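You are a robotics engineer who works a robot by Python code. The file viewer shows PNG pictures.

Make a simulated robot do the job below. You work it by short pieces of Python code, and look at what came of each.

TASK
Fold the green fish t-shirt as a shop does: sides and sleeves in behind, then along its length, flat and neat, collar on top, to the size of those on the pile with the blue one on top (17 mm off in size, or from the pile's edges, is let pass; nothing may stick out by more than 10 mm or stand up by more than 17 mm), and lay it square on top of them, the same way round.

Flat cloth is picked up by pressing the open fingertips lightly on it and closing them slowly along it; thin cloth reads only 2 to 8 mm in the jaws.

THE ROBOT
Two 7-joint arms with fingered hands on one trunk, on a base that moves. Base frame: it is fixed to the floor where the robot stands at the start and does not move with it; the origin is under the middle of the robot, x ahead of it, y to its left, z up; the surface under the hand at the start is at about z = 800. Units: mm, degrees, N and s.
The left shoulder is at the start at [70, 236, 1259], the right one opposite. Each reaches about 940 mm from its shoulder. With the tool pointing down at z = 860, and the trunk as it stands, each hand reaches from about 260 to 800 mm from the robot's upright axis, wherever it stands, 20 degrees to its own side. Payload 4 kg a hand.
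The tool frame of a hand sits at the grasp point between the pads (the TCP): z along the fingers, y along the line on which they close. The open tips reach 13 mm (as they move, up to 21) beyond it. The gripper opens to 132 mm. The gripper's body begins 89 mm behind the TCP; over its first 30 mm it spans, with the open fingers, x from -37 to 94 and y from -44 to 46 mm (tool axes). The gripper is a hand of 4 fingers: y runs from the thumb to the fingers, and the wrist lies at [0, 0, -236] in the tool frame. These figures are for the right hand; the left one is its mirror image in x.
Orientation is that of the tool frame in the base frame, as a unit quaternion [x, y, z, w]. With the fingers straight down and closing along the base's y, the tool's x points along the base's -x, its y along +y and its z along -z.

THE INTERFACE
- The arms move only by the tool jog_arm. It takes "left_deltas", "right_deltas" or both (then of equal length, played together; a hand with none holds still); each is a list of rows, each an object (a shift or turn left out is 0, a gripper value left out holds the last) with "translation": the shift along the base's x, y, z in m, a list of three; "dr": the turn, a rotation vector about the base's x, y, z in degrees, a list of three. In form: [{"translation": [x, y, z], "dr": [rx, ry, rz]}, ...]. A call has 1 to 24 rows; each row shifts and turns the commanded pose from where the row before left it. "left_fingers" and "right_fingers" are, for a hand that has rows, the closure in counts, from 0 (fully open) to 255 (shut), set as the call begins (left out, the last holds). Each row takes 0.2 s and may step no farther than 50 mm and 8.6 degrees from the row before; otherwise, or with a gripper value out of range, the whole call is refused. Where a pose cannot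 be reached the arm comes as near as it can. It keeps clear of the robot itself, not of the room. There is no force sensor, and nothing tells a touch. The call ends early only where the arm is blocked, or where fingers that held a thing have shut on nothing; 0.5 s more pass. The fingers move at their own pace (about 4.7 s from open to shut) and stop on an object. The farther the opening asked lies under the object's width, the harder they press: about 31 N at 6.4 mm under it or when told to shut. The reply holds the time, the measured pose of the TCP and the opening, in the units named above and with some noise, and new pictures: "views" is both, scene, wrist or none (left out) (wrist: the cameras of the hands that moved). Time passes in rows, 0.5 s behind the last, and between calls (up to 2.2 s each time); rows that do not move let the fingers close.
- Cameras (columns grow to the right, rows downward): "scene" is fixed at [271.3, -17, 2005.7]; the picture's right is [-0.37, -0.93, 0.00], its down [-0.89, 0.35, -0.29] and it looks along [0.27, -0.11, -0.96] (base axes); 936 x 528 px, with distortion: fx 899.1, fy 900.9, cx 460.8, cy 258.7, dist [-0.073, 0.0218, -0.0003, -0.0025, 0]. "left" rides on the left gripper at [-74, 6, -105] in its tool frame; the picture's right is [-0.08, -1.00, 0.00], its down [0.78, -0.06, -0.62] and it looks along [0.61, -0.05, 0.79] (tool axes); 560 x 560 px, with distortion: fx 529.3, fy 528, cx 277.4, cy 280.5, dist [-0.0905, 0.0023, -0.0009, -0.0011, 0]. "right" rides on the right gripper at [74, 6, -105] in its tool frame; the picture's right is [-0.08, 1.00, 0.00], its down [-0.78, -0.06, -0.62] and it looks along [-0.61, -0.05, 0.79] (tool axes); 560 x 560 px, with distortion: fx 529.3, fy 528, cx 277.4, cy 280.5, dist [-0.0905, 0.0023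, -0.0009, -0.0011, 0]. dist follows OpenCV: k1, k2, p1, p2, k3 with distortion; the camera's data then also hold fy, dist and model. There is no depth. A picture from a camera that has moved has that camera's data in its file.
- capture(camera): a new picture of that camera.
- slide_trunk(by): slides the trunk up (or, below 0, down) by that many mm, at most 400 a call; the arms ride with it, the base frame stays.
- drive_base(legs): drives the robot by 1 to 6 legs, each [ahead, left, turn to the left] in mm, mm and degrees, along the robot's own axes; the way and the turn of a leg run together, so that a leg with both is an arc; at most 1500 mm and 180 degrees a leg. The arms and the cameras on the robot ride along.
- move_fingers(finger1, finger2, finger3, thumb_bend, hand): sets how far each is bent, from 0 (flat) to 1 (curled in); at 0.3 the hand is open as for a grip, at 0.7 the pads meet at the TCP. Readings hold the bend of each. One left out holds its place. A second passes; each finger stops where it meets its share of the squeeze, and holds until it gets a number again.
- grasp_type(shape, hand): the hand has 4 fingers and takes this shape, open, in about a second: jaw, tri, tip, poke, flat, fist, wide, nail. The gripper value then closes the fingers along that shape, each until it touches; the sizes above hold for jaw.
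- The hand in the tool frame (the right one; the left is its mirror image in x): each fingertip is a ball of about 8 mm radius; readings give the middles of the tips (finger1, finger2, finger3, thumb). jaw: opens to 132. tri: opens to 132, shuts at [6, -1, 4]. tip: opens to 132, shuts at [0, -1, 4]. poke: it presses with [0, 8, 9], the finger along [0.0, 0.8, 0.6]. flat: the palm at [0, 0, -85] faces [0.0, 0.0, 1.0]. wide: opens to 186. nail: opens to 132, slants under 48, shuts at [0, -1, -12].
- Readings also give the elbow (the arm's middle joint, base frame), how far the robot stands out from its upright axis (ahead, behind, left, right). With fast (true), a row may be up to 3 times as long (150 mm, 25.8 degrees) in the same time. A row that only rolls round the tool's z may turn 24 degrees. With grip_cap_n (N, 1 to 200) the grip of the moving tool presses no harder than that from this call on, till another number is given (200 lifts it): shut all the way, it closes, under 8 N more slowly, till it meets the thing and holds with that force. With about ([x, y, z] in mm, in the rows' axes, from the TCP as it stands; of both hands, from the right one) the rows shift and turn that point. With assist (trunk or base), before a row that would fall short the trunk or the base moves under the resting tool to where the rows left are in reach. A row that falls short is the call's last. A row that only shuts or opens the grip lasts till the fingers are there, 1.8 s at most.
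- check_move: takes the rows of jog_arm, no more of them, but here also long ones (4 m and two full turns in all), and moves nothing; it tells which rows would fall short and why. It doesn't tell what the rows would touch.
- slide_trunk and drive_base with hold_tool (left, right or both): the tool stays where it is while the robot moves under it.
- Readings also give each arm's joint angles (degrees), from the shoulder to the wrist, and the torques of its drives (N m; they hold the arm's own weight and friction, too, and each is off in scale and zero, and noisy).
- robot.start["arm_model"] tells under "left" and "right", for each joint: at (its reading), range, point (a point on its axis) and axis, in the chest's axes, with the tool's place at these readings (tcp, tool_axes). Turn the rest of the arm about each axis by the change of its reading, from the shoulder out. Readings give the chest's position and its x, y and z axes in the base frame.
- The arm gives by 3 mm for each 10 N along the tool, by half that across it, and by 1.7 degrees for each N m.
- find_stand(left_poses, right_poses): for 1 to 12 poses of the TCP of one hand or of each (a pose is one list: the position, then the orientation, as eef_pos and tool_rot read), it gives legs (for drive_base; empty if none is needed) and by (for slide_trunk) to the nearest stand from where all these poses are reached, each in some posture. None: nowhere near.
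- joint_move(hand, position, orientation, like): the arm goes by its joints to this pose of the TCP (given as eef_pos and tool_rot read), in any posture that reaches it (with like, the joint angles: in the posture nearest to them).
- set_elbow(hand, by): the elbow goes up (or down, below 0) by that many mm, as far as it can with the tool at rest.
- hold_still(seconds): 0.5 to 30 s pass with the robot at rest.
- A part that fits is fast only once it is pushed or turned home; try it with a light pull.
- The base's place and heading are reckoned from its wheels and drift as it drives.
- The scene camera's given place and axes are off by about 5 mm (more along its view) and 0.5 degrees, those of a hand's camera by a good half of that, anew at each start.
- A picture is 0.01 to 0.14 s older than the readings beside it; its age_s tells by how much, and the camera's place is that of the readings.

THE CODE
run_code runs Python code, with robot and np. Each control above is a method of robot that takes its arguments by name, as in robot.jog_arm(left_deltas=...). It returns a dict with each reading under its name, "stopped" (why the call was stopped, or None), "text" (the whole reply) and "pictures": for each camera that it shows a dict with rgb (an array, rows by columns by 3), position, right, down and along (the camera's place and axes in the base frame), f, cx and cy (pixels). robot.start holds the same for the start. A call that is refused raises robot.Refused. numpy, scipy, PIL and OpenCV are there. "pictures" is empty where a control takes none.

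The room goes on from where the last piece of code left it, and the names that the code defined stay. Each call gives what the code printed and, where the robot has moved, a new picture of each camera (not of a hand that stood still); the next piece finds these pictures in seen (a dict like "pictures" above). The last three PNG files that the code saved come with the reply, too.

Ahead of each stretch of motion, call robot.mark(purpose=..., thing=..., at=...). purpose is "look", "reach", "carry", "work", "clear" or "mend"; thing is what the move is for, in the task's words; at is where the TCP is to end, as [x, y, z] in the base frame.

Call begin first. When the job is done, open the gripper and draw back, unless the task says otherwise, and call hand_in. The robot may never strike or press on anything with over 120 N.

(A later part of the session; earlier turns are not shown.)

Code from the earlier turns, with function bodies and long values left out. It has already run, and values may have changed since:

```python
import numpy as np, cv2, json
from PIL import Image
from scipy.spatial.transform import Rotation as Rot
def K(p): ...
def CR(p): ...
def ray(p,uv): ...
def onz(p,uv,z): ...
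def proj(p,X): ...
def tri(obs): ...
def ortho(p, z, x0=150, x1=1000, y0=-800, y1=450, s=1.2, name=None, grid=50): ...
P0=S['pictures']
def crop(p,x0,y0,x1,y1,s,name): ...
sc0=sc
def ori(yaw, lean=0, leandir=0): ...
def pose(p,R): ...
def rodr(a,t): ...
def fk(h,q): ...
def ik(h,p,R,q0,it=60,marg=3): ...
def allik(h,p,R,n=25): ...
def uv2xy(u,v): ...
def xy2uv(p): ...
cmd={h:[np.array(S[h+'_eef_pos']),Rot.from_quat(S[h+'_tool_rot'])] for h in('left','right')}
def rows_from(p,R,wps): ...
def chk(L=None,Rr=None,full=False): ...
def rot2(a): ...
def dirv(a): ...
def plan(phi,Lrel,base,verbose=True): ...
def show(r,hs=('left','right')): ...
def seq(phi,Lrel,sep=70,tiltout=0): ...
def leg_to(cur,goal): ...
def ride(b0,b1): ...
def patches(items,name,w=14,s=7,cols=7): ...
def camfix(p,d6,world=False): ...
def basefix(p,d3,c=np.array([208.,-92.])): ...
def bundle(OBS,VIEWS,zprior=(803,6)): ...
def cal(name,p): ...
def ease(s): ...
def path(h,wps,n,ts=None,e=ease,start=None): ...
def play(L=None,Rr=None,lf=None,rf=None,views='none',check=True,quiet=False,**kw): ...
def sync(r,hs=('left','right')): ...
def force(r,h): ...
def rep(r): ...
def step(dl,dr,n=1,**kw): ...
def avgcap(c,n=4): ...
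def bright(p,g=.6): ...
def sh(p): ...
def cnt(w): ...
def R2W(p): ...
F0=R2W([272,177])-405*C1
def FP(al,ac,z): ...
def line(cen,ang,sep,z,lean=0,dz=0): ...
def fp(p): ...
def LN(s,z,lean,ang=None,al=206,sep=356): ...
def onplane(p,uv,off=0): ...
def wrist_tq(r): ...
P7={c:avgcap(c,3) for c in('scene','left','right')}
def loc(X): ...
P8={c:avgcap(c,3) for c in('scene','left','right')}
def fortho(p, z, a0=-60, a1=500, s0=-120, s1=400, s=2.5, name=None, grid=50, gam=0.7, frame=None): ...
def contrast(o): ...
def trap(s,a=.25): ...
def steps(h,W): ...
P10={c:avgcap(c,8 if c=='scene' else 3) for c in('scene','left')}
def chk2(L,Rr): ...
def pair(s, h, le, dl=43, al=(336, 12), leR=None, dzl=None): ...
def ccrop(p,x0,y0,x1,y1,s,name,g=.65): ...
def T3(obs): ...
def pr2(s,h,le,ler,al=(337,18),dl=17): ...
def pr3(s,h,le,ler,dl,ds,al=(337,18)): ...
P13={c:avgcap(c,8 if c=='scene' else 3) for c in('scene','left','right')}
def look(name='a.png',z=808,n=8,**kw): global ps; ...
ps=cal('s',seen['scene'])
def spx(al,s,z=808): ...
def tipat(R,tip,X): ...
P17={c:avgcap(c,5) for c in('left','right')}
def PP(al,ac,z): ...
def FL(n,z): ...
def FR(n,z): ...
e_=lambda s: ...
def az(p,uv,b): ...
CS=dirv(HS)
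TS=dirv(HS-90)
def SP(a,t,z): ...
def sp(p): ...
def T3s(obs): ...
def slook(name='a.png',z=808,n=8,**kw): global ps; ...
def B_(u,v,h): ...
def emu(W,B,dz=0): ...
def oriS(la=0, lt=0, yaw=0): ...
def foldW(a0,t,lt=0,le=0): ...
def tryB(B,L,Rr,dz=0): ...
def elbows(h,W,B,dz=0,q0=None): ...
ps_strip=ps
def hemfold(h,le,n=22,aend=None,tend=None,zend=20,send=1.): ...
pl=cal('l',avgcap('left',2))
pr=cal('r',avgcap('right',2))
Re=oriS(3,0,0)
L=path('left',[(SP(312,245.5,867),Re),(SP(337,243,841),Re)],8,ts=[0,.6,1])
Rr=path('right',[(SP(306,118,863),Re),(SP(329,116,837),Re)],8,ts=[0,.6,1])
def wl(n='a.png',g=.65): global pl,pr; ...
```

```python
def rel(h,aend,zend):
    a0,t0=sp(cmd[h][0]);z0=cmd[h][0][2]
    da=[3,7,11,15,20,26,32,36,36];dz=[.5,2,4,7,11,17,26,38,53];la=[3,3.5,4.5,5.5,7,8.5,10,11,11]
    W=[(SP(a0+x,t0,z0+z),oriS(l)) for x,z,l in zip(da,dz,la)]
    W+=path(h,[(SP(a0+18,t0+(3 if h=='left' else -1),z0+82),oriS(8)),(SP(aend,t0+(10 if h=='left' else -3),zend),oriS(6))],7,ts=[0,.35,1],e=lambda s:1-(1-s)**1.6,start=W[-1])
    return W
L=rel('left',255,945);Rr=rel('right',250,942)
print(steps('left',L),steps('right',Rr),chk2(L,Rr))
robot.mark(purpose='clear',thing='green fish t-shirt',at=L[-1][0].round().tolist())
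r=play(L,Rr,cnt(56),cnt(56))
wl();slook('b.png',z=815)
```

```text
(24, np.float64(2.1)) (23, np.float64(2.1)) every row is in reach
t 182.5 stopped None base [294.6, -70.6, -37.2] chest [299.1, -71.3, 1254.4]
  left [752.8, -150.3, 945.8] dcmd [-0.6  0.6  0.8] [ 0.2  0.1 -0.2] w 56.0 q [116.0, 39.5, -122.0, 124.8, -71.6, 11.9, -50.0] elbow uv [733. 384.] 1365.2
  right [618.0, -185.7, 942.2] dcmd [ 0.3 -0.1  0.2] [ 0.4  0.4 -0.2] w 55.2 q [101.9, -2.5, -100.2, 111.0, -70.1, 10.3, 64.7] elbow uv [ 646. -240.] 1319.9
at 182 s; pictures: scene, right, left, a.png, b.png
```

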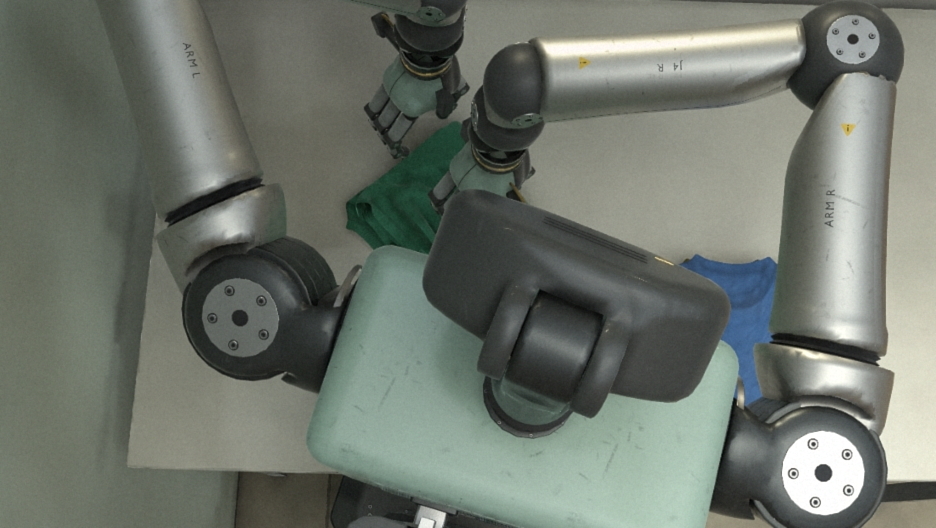

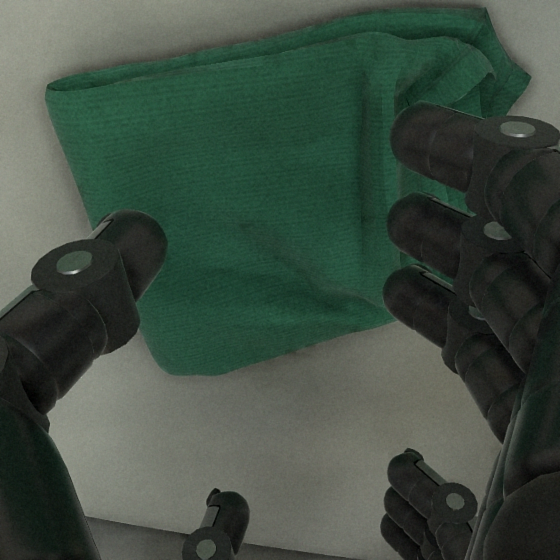

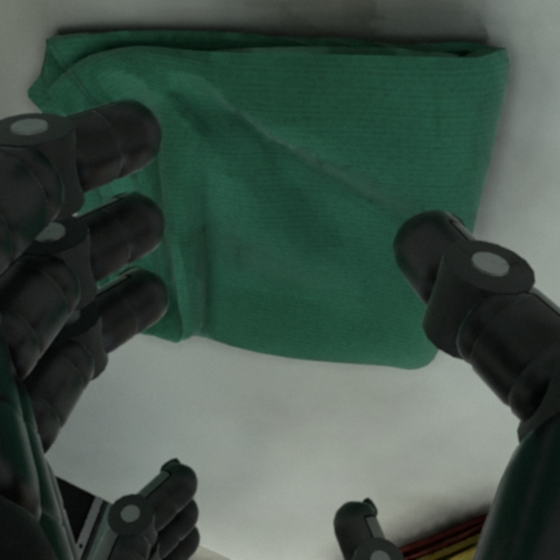

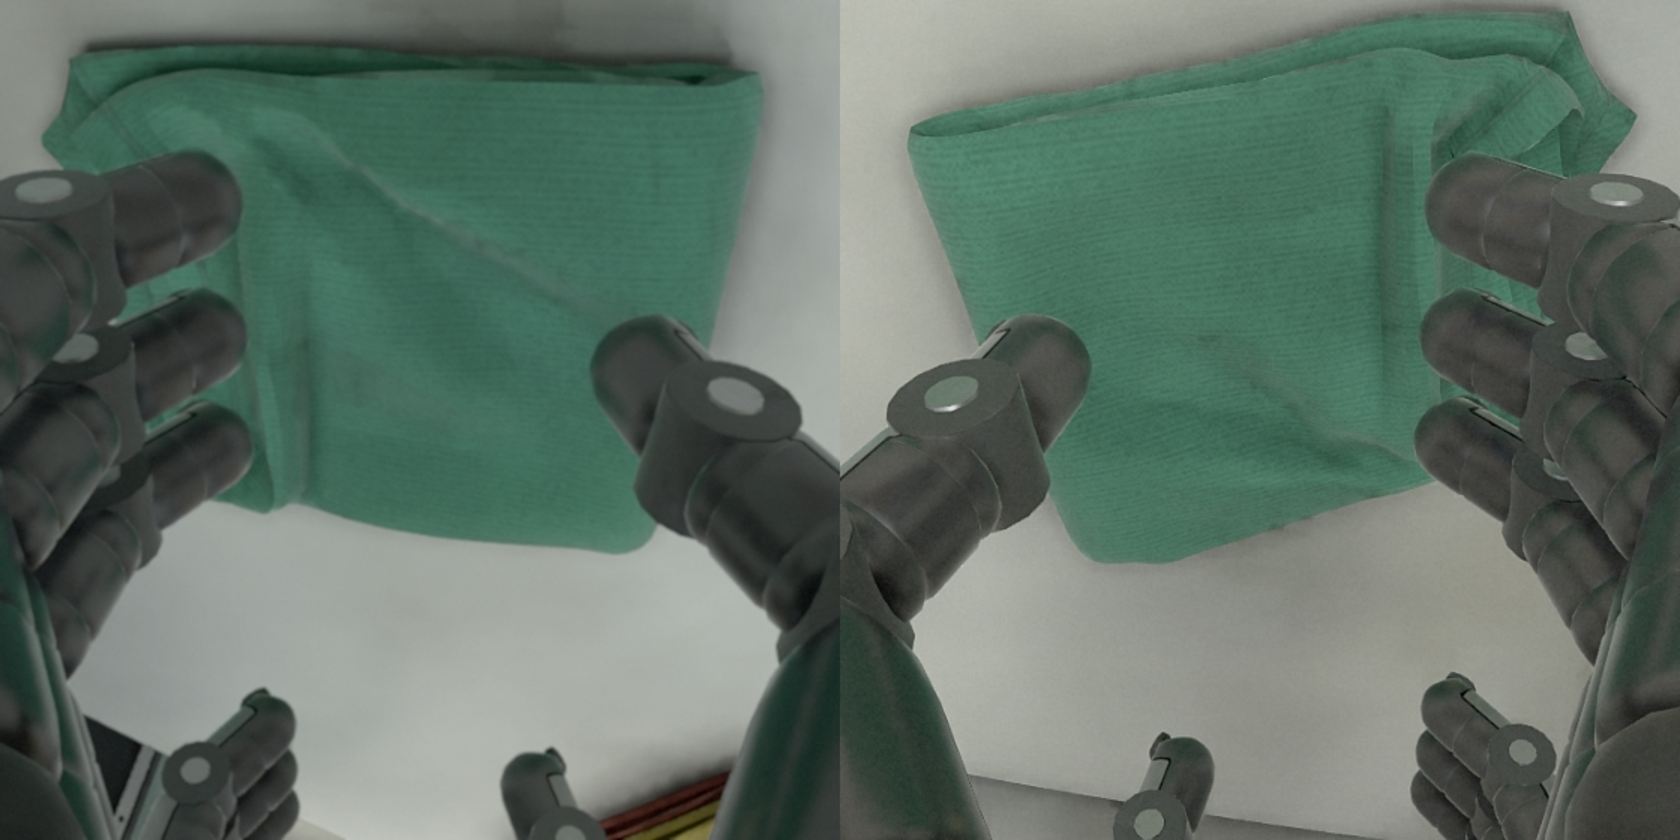

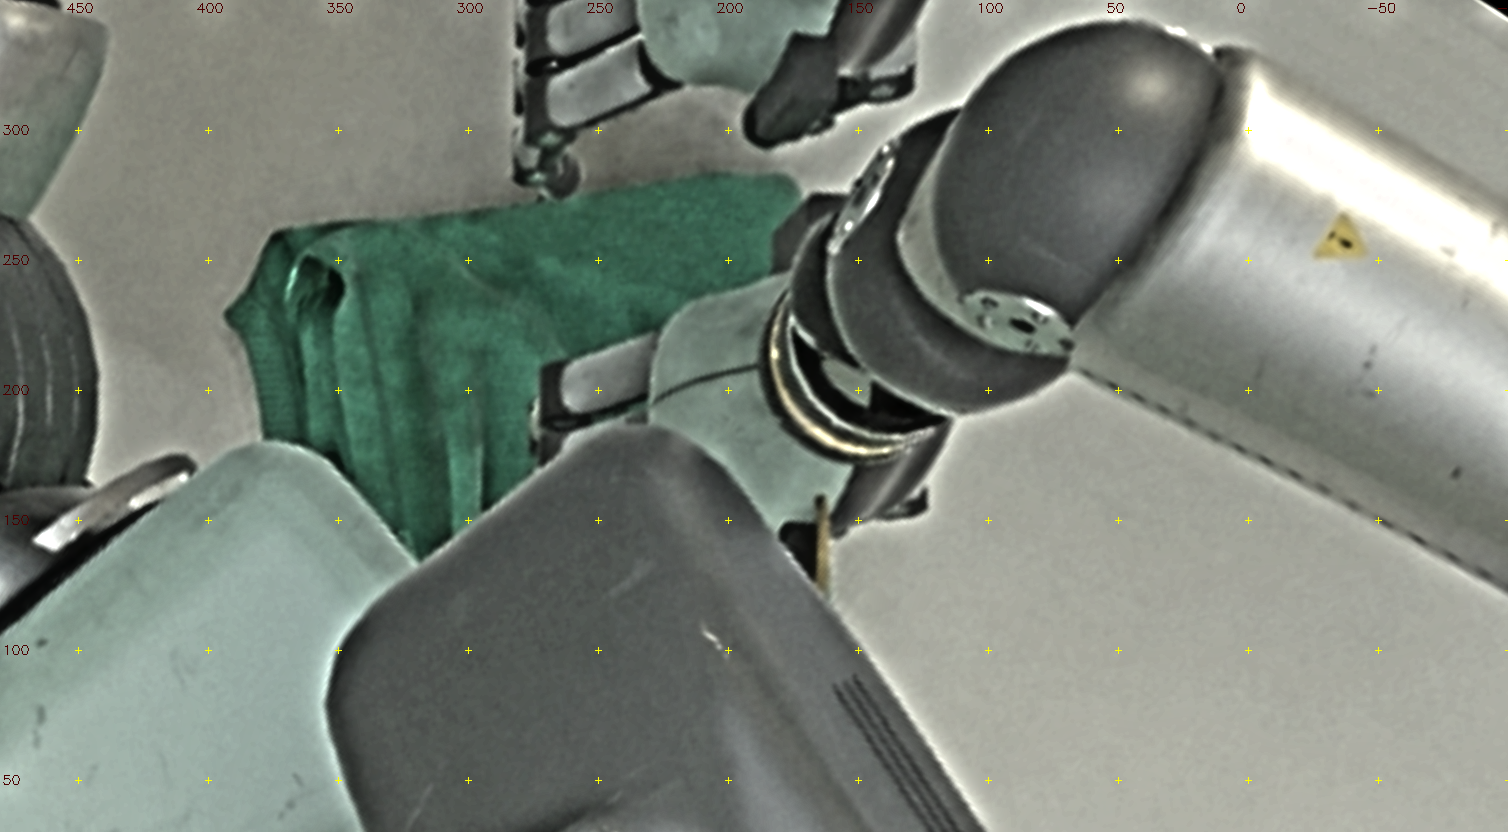

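```python
pl=cal('l',avgcap('left',6));pr=cal('r',avgcap('right',6));PK={'l':pl,'r':pr,'s':ps}
fr=(F0,CS,TS)
a=fortho(pl,822,a0=130,a1=420,s0=60,s1=310,s=2.8,frame=fr,gam=.6);b=fortho(pr,822,a0=130,a1=420,s0=60,s1=310,s=2.8,frame=fr,gam=.6)
Image.fromarray(np.hstack([contrast(a),contrast(b)])).save('a.png')
ccrop(pr,20,0,300,200,5,'b.png');ccrop(pr,300,0,560,200,5,'c.png')
print('near nose top',T3s([(pr,(47,89)),(pl,(424,366))]),'far nose top',T3s([(pr,(168,372)),(pl,(507,50))]))
```

```text
near nose top ([169.0, 100.4], np.float64(826.9), [2.2, 2.2]) far nose top ([179.5, 277.7], np.float64(822.3), [0.2, 0.2])
at 182 s; pictures: a.png, b.png, c.png
```

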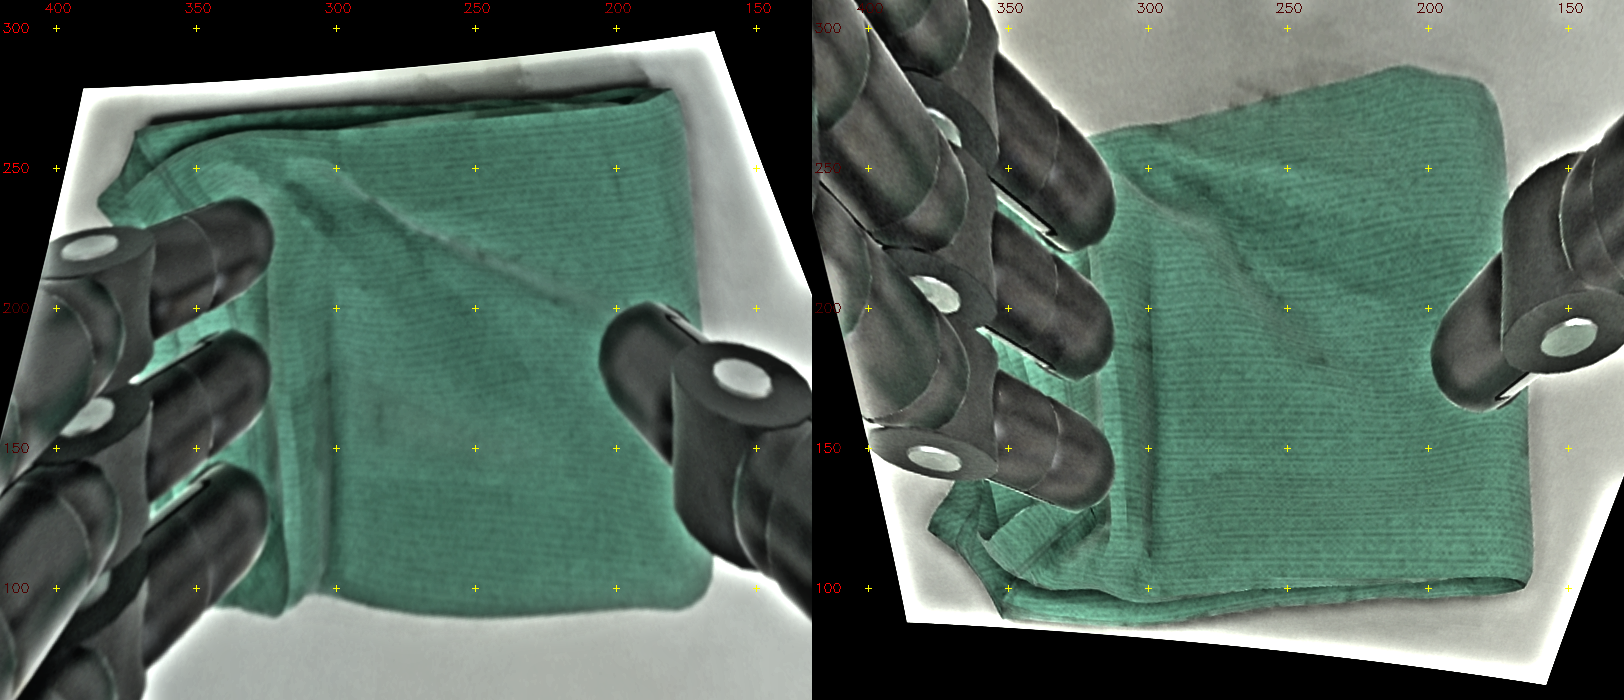

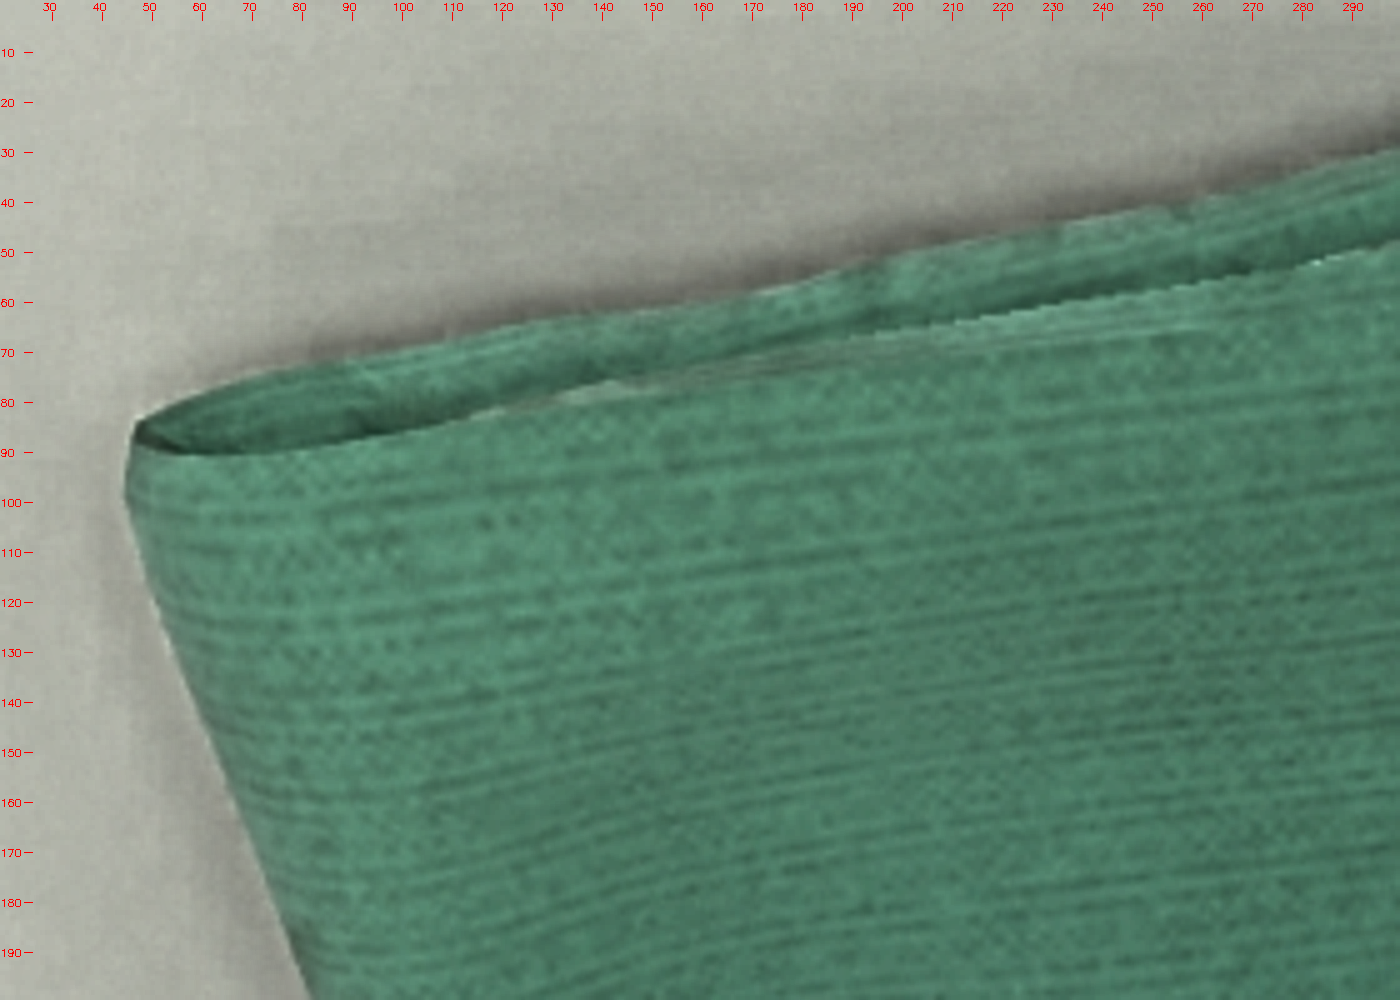

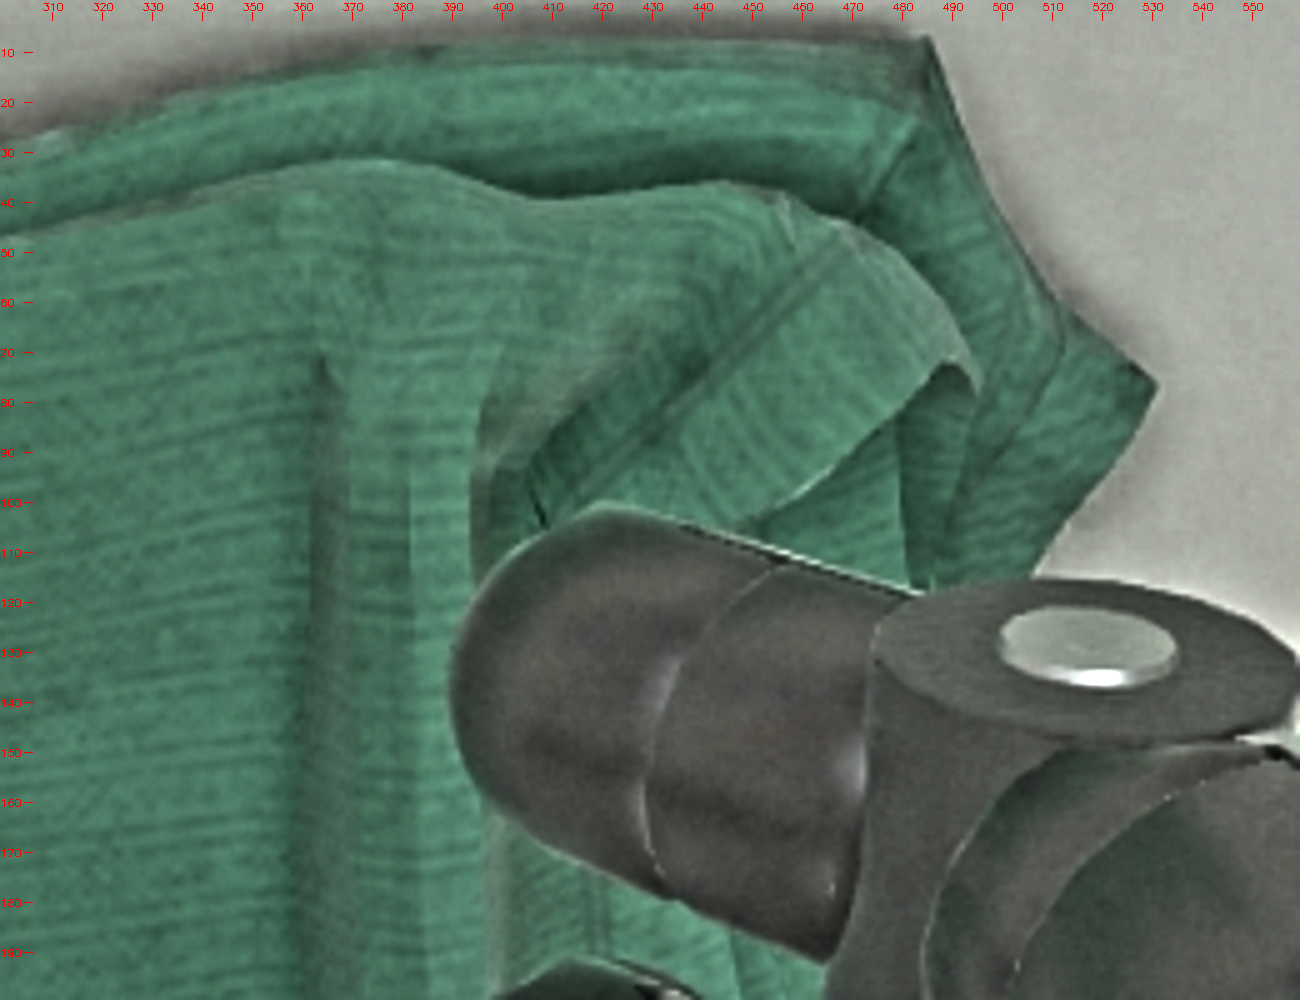

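```python
Image.fromarray(np.vstack([np.hstack([bright(P7['left'],.6)['rgb'],bright(P10['left'],.6)['rgb'],bright(P8['left'],.6)['rgb']]),np.hstack([bright(P0['right'],.6)['rgb'],bright(P13['right'],.6)['rgb'],bright(P17['left'],.6)['rgb']])])).save('a.png')
crop(bright(sc0,.6),700,200,936,528,3,'b.png');crop(bright(ps_strip,.6),700,200,936,528,3,'c.png')
for uv in((935,10),(935,260),(935,480),(880,482),(890,500)): print(uv,xy2uv(onz(ps,uv,803)).round(),xy2uv(onz(ps,uv,1260)).round())
```

```text
(935, 10) [1044. -651.] [ 744. -371.]
(935, 260) [ 632. -593.] [ 489. -334.]
(935, 480) [ 324. -555.] [ 298. -311.]
(880, 482) [ 321. -478.] [ 296. -263.]
(890, 500) [ 298. -490.] [ 282. -270.]
at 182 s; pictures: a.png, b.png, c.png
```

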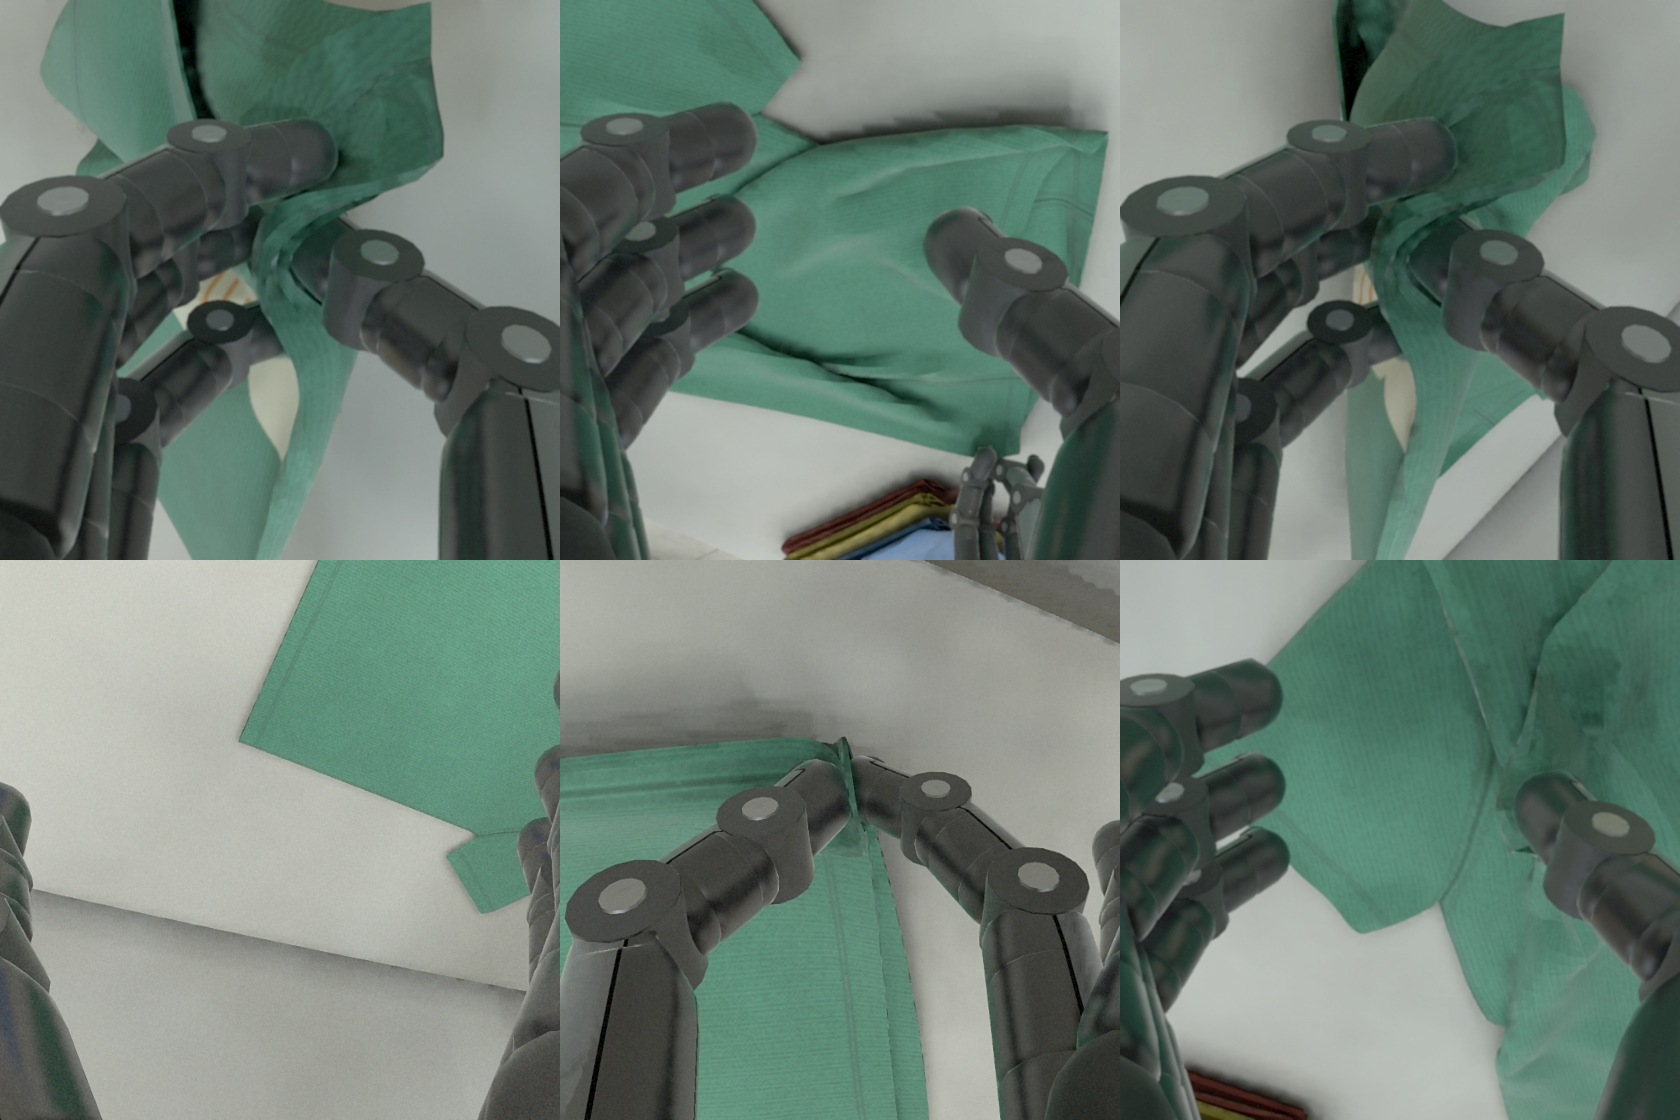

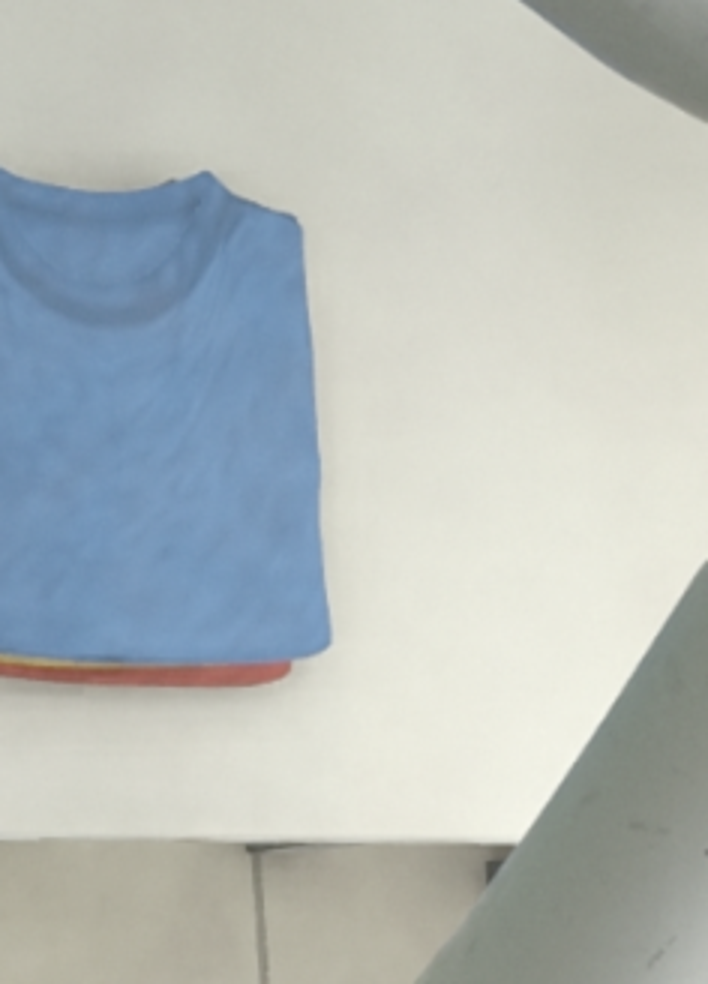

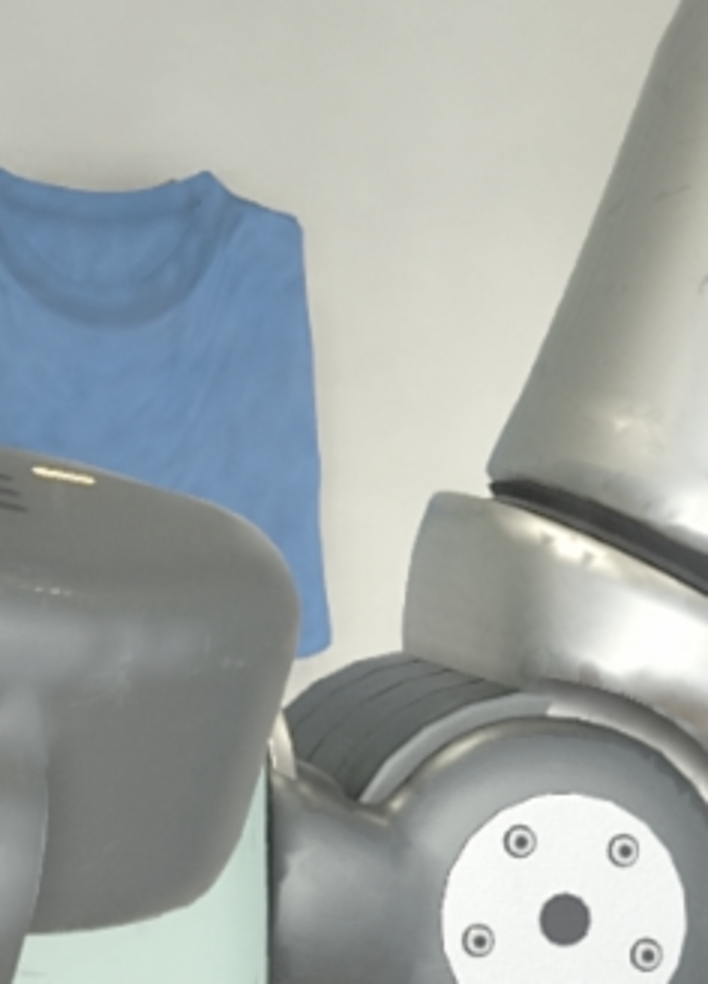

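```python
Rn=oriS(8,0,3.5)
nL=(175+13,256);nR=(164.5+13,122)
L=path('left',[(SP(nL[0]+6,nL[1],885),Rn),(SP(*nL,846),Rn)],9,ts=[0,.65,1]);Rr=path('right',[(SP(nR[0]+6,nR[1],882),Rn),(SP(*nR,843),Rn)],9,ts=[0,.65,1])
print(steps('left',L),steps('right',Rr))
robot.mark(purpose='reach',thing='green fish t-shirt',at=SP(*nL,821).round().tolist())
r=play(L,Rr,cnt(42),cnt(42))
wl()
for h in('left','right'):
    R=Rot.from_quat(r[h+'_tool_rot']);P=R.apply(r[h+'_fingertips'])+r[h+'_eef_pos'];print(h,[(sp(p).tolist(),round(p[2],1)) for p in P])
```

```text
(21, np.float64(1.1)) (22, np.float64(1.1))
t 184.5 stopped None base [294.6, -70.6, -37.2] chest [298.9, -72.3, 1255.8]
  left [770.4, -215.8, 846.1] dcmd [-0.2 -0.1  0.1] [-0.1  0.1 -0.6] w 42.6 q [101.4, 26.2, -124.5, 104.6, -65.6, 7.2, -51.9] elbow uv [770. 302.] 1302.1
  right [641.9, -254.9, 843.3] dcmd [-0.  -0.4  0.3] [-0.2  0.3 -0.2] w 41.9 q [93.4, 3.0, -112.3, 101.8, -61.9, 4.1, 45.1] elbow uv [ 646. -277.] 1265.0
left [([218.6, 277.6], np.float64(845.4)), ([216.9, 254.9], np.float64(845.5)), ([215.8, 231.3], np.float64(844.8)), ([157.5, 257.5], np.float64(839.2))]
right [([205.7, 97.6], np.float64(842.4)), ([206.6, 120.7], np.float64(842.1)), ([207.8, 143.3], np.float64(842.4)), ([147.9, 123.4], np.float64(835.7))]
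at 185 s; pictures: scene, right, left, a.png
```

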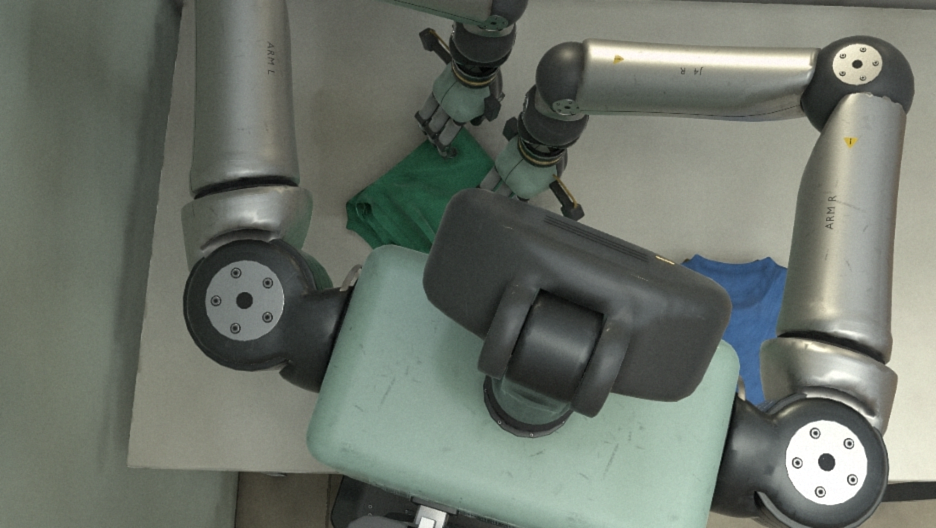

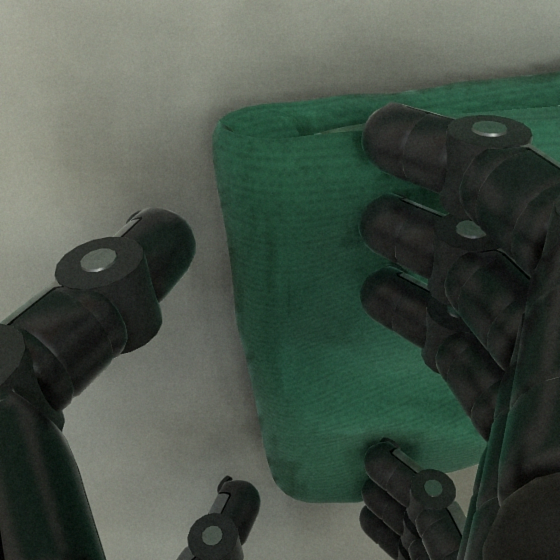

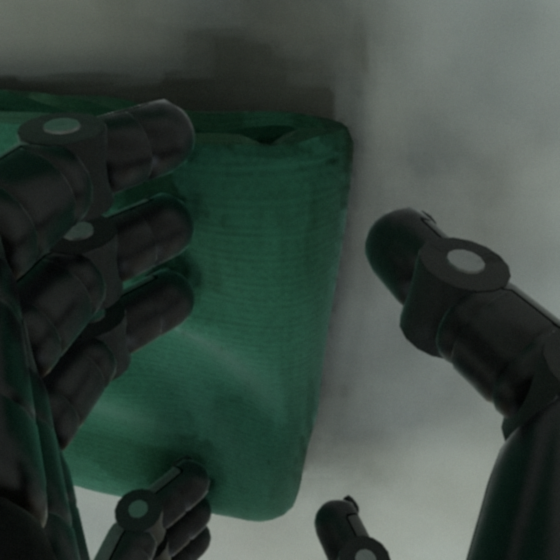

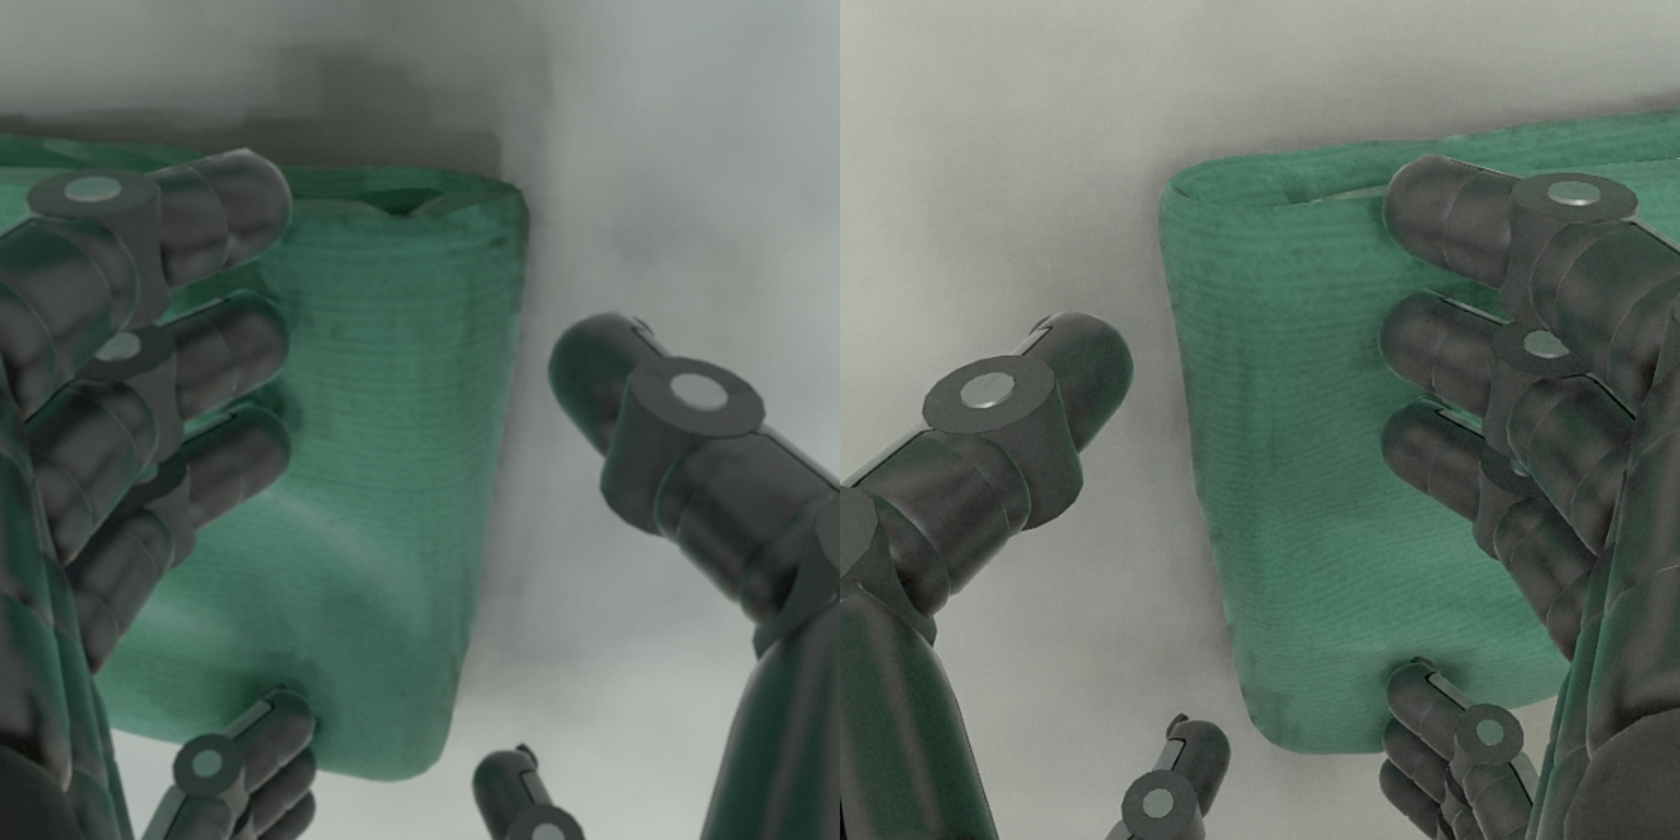

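```python
print('near top',T3s([(pr,(255,137)),(pl,(262,520))]),'far top',T3s([(pl,(290,143)),(pr,(320,501))]))
for z in(812,818):
    print(z,'L apex',[sp(onz(pl,uv,z)).tolist() for uv in((352,145),(347,200),(341,260),(330,330),(318,410))])
    print(z,'R apex',[sp(onz(pr,uv,z)).tolist() for uv in((213,135),(220,200),(229,260),(238,330),(256,410))])
print('far bottom edge',[sp(onz(pl,uv,809)).tolist() for uv in((290,113),(210,111))],'near',[sp(onz(pr,uv,809)).tolist() for uv in((270,102),(350,94))])
```

```text
near top ([174.9, 100.0], np.float64(830.5), [3.0, 3.0]) far top ([191.9, 275.2], np.float64(829.4), [1.0, 1.0])
812 L apex [[175.2, 270.6], [173.1, 253.9], [170.6, 232.9], [168.4, 203.1], [164.8, 159.8]]
812 R apex [[162.0, 106.3], [162.1, 126.6], [163.1, 148.7], [163.8, 179.6], [168.0, 225.8]]
818 L apex [[175.6, 273.0], [173.6, 257.0], [171.2, 236.9], [169.1, 208.5], [165.7, 167.0]]
818 R apex [[162.0, 103.9], [162.1, 123.3], [163.0, 144.4], [163.7, 174.0], [167.7, 218.2]]
far bottom edge [[193.3, 275.3], [215.3, 272.0]] near [[178.3, 99.4], [200.7, 98.6]]
at 185 s; pictures: none, as the robot has not moved
```

```python
L=path('left',[(SP(186,254.5,823),Rn)],5);Rr=path('right',[(SP(175.5,121,819.5),Rn)],5)
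r=play(L,Rr,quiet=True);rep(r)
r=step([0,0,-1.5],[0,0,-1.5]);rep(r)
wl()
```

```text
l cmd 823.0 dz 0.5 tipz 4.3 w 42.6 tq [ 2.051e+01 -4.100e-01  7.280e+00 -1.500e-01  1.000e-02] | r cmd 819.5 dz 0.7 tipz 4.7 w 42.1 tq [14.8   2.52  8.53 -2.17  0.49] |
 l cmd 821.5 dz 1.1 tipz 4.4 w 42.7 tq [19.78  0.1   6.94  0.11  0.  ] | r cmd 818.0 dz 1.2 tipz 4.6 w 42.6 tq [14.72  2.1   8.13 -1.5   0.37] |
at 187 s; pictures: scene, right, left, a.png
```

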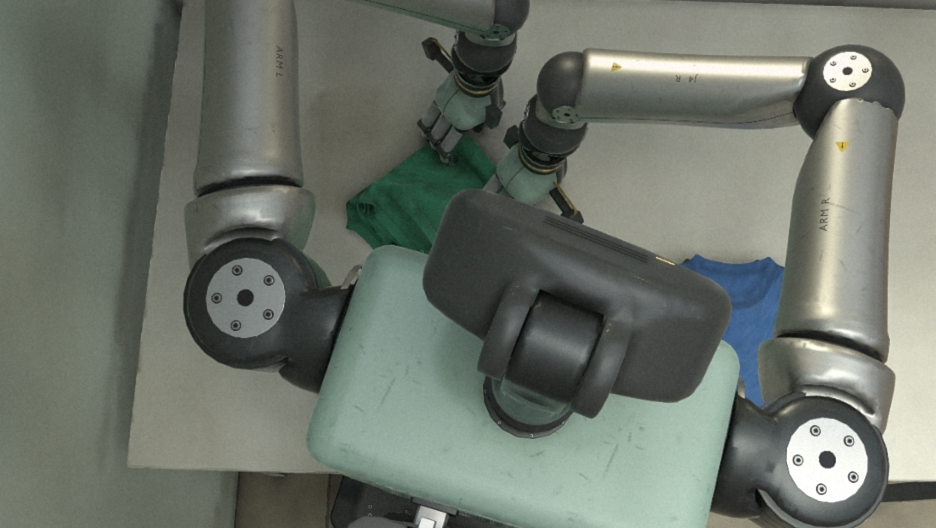

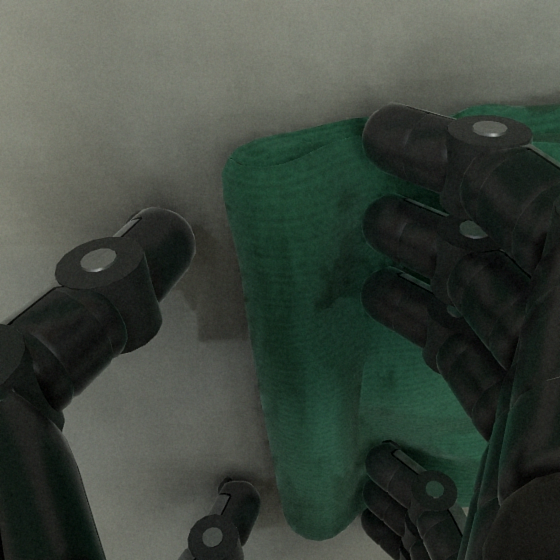

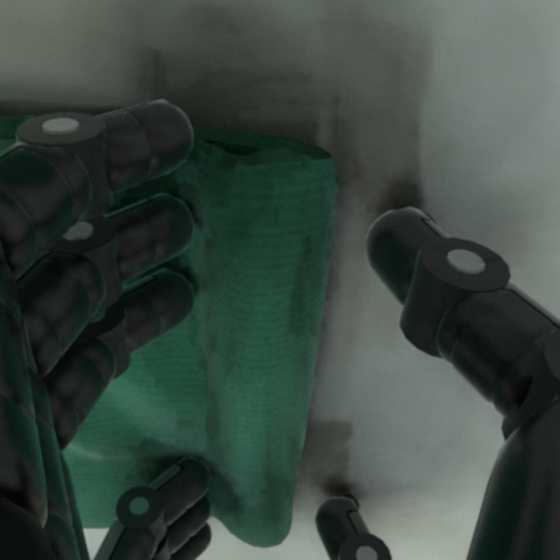

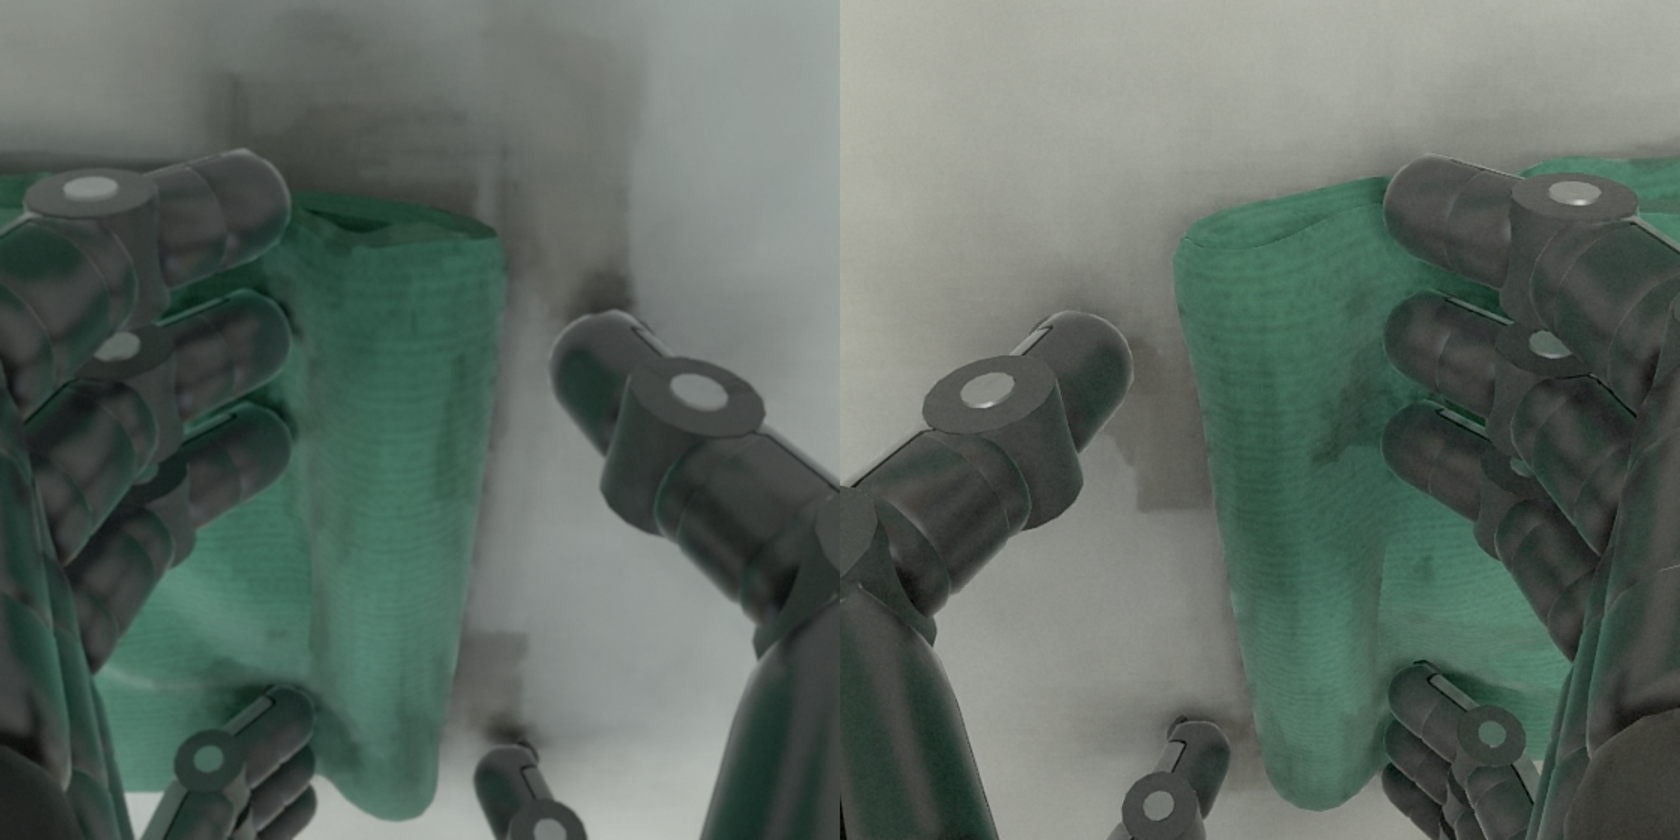

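```python
robot.mark(purpose='work',thing='green fish t-shirt',at=SP(186,254.5,821).round().tolist())
r=step([0,0,-.3],[0,0,-.3],n=3,lf=cnt(20),rf=cnt(20),grip_cap_n=12);rep(r)
wl()
```

```text
l cmd 821.2 dz 1.9 tipz 4.4 w 15.8 tq [19.53  0.54  6.76 -0.02  0.12] | r cmd 817.7 dz 1.9 tipz 4.2 w 14.6 tq [13.65  1.09  7.63 -1.9   0.3 ] |
at 189 s; pictures: scene, right, left, a.png
```

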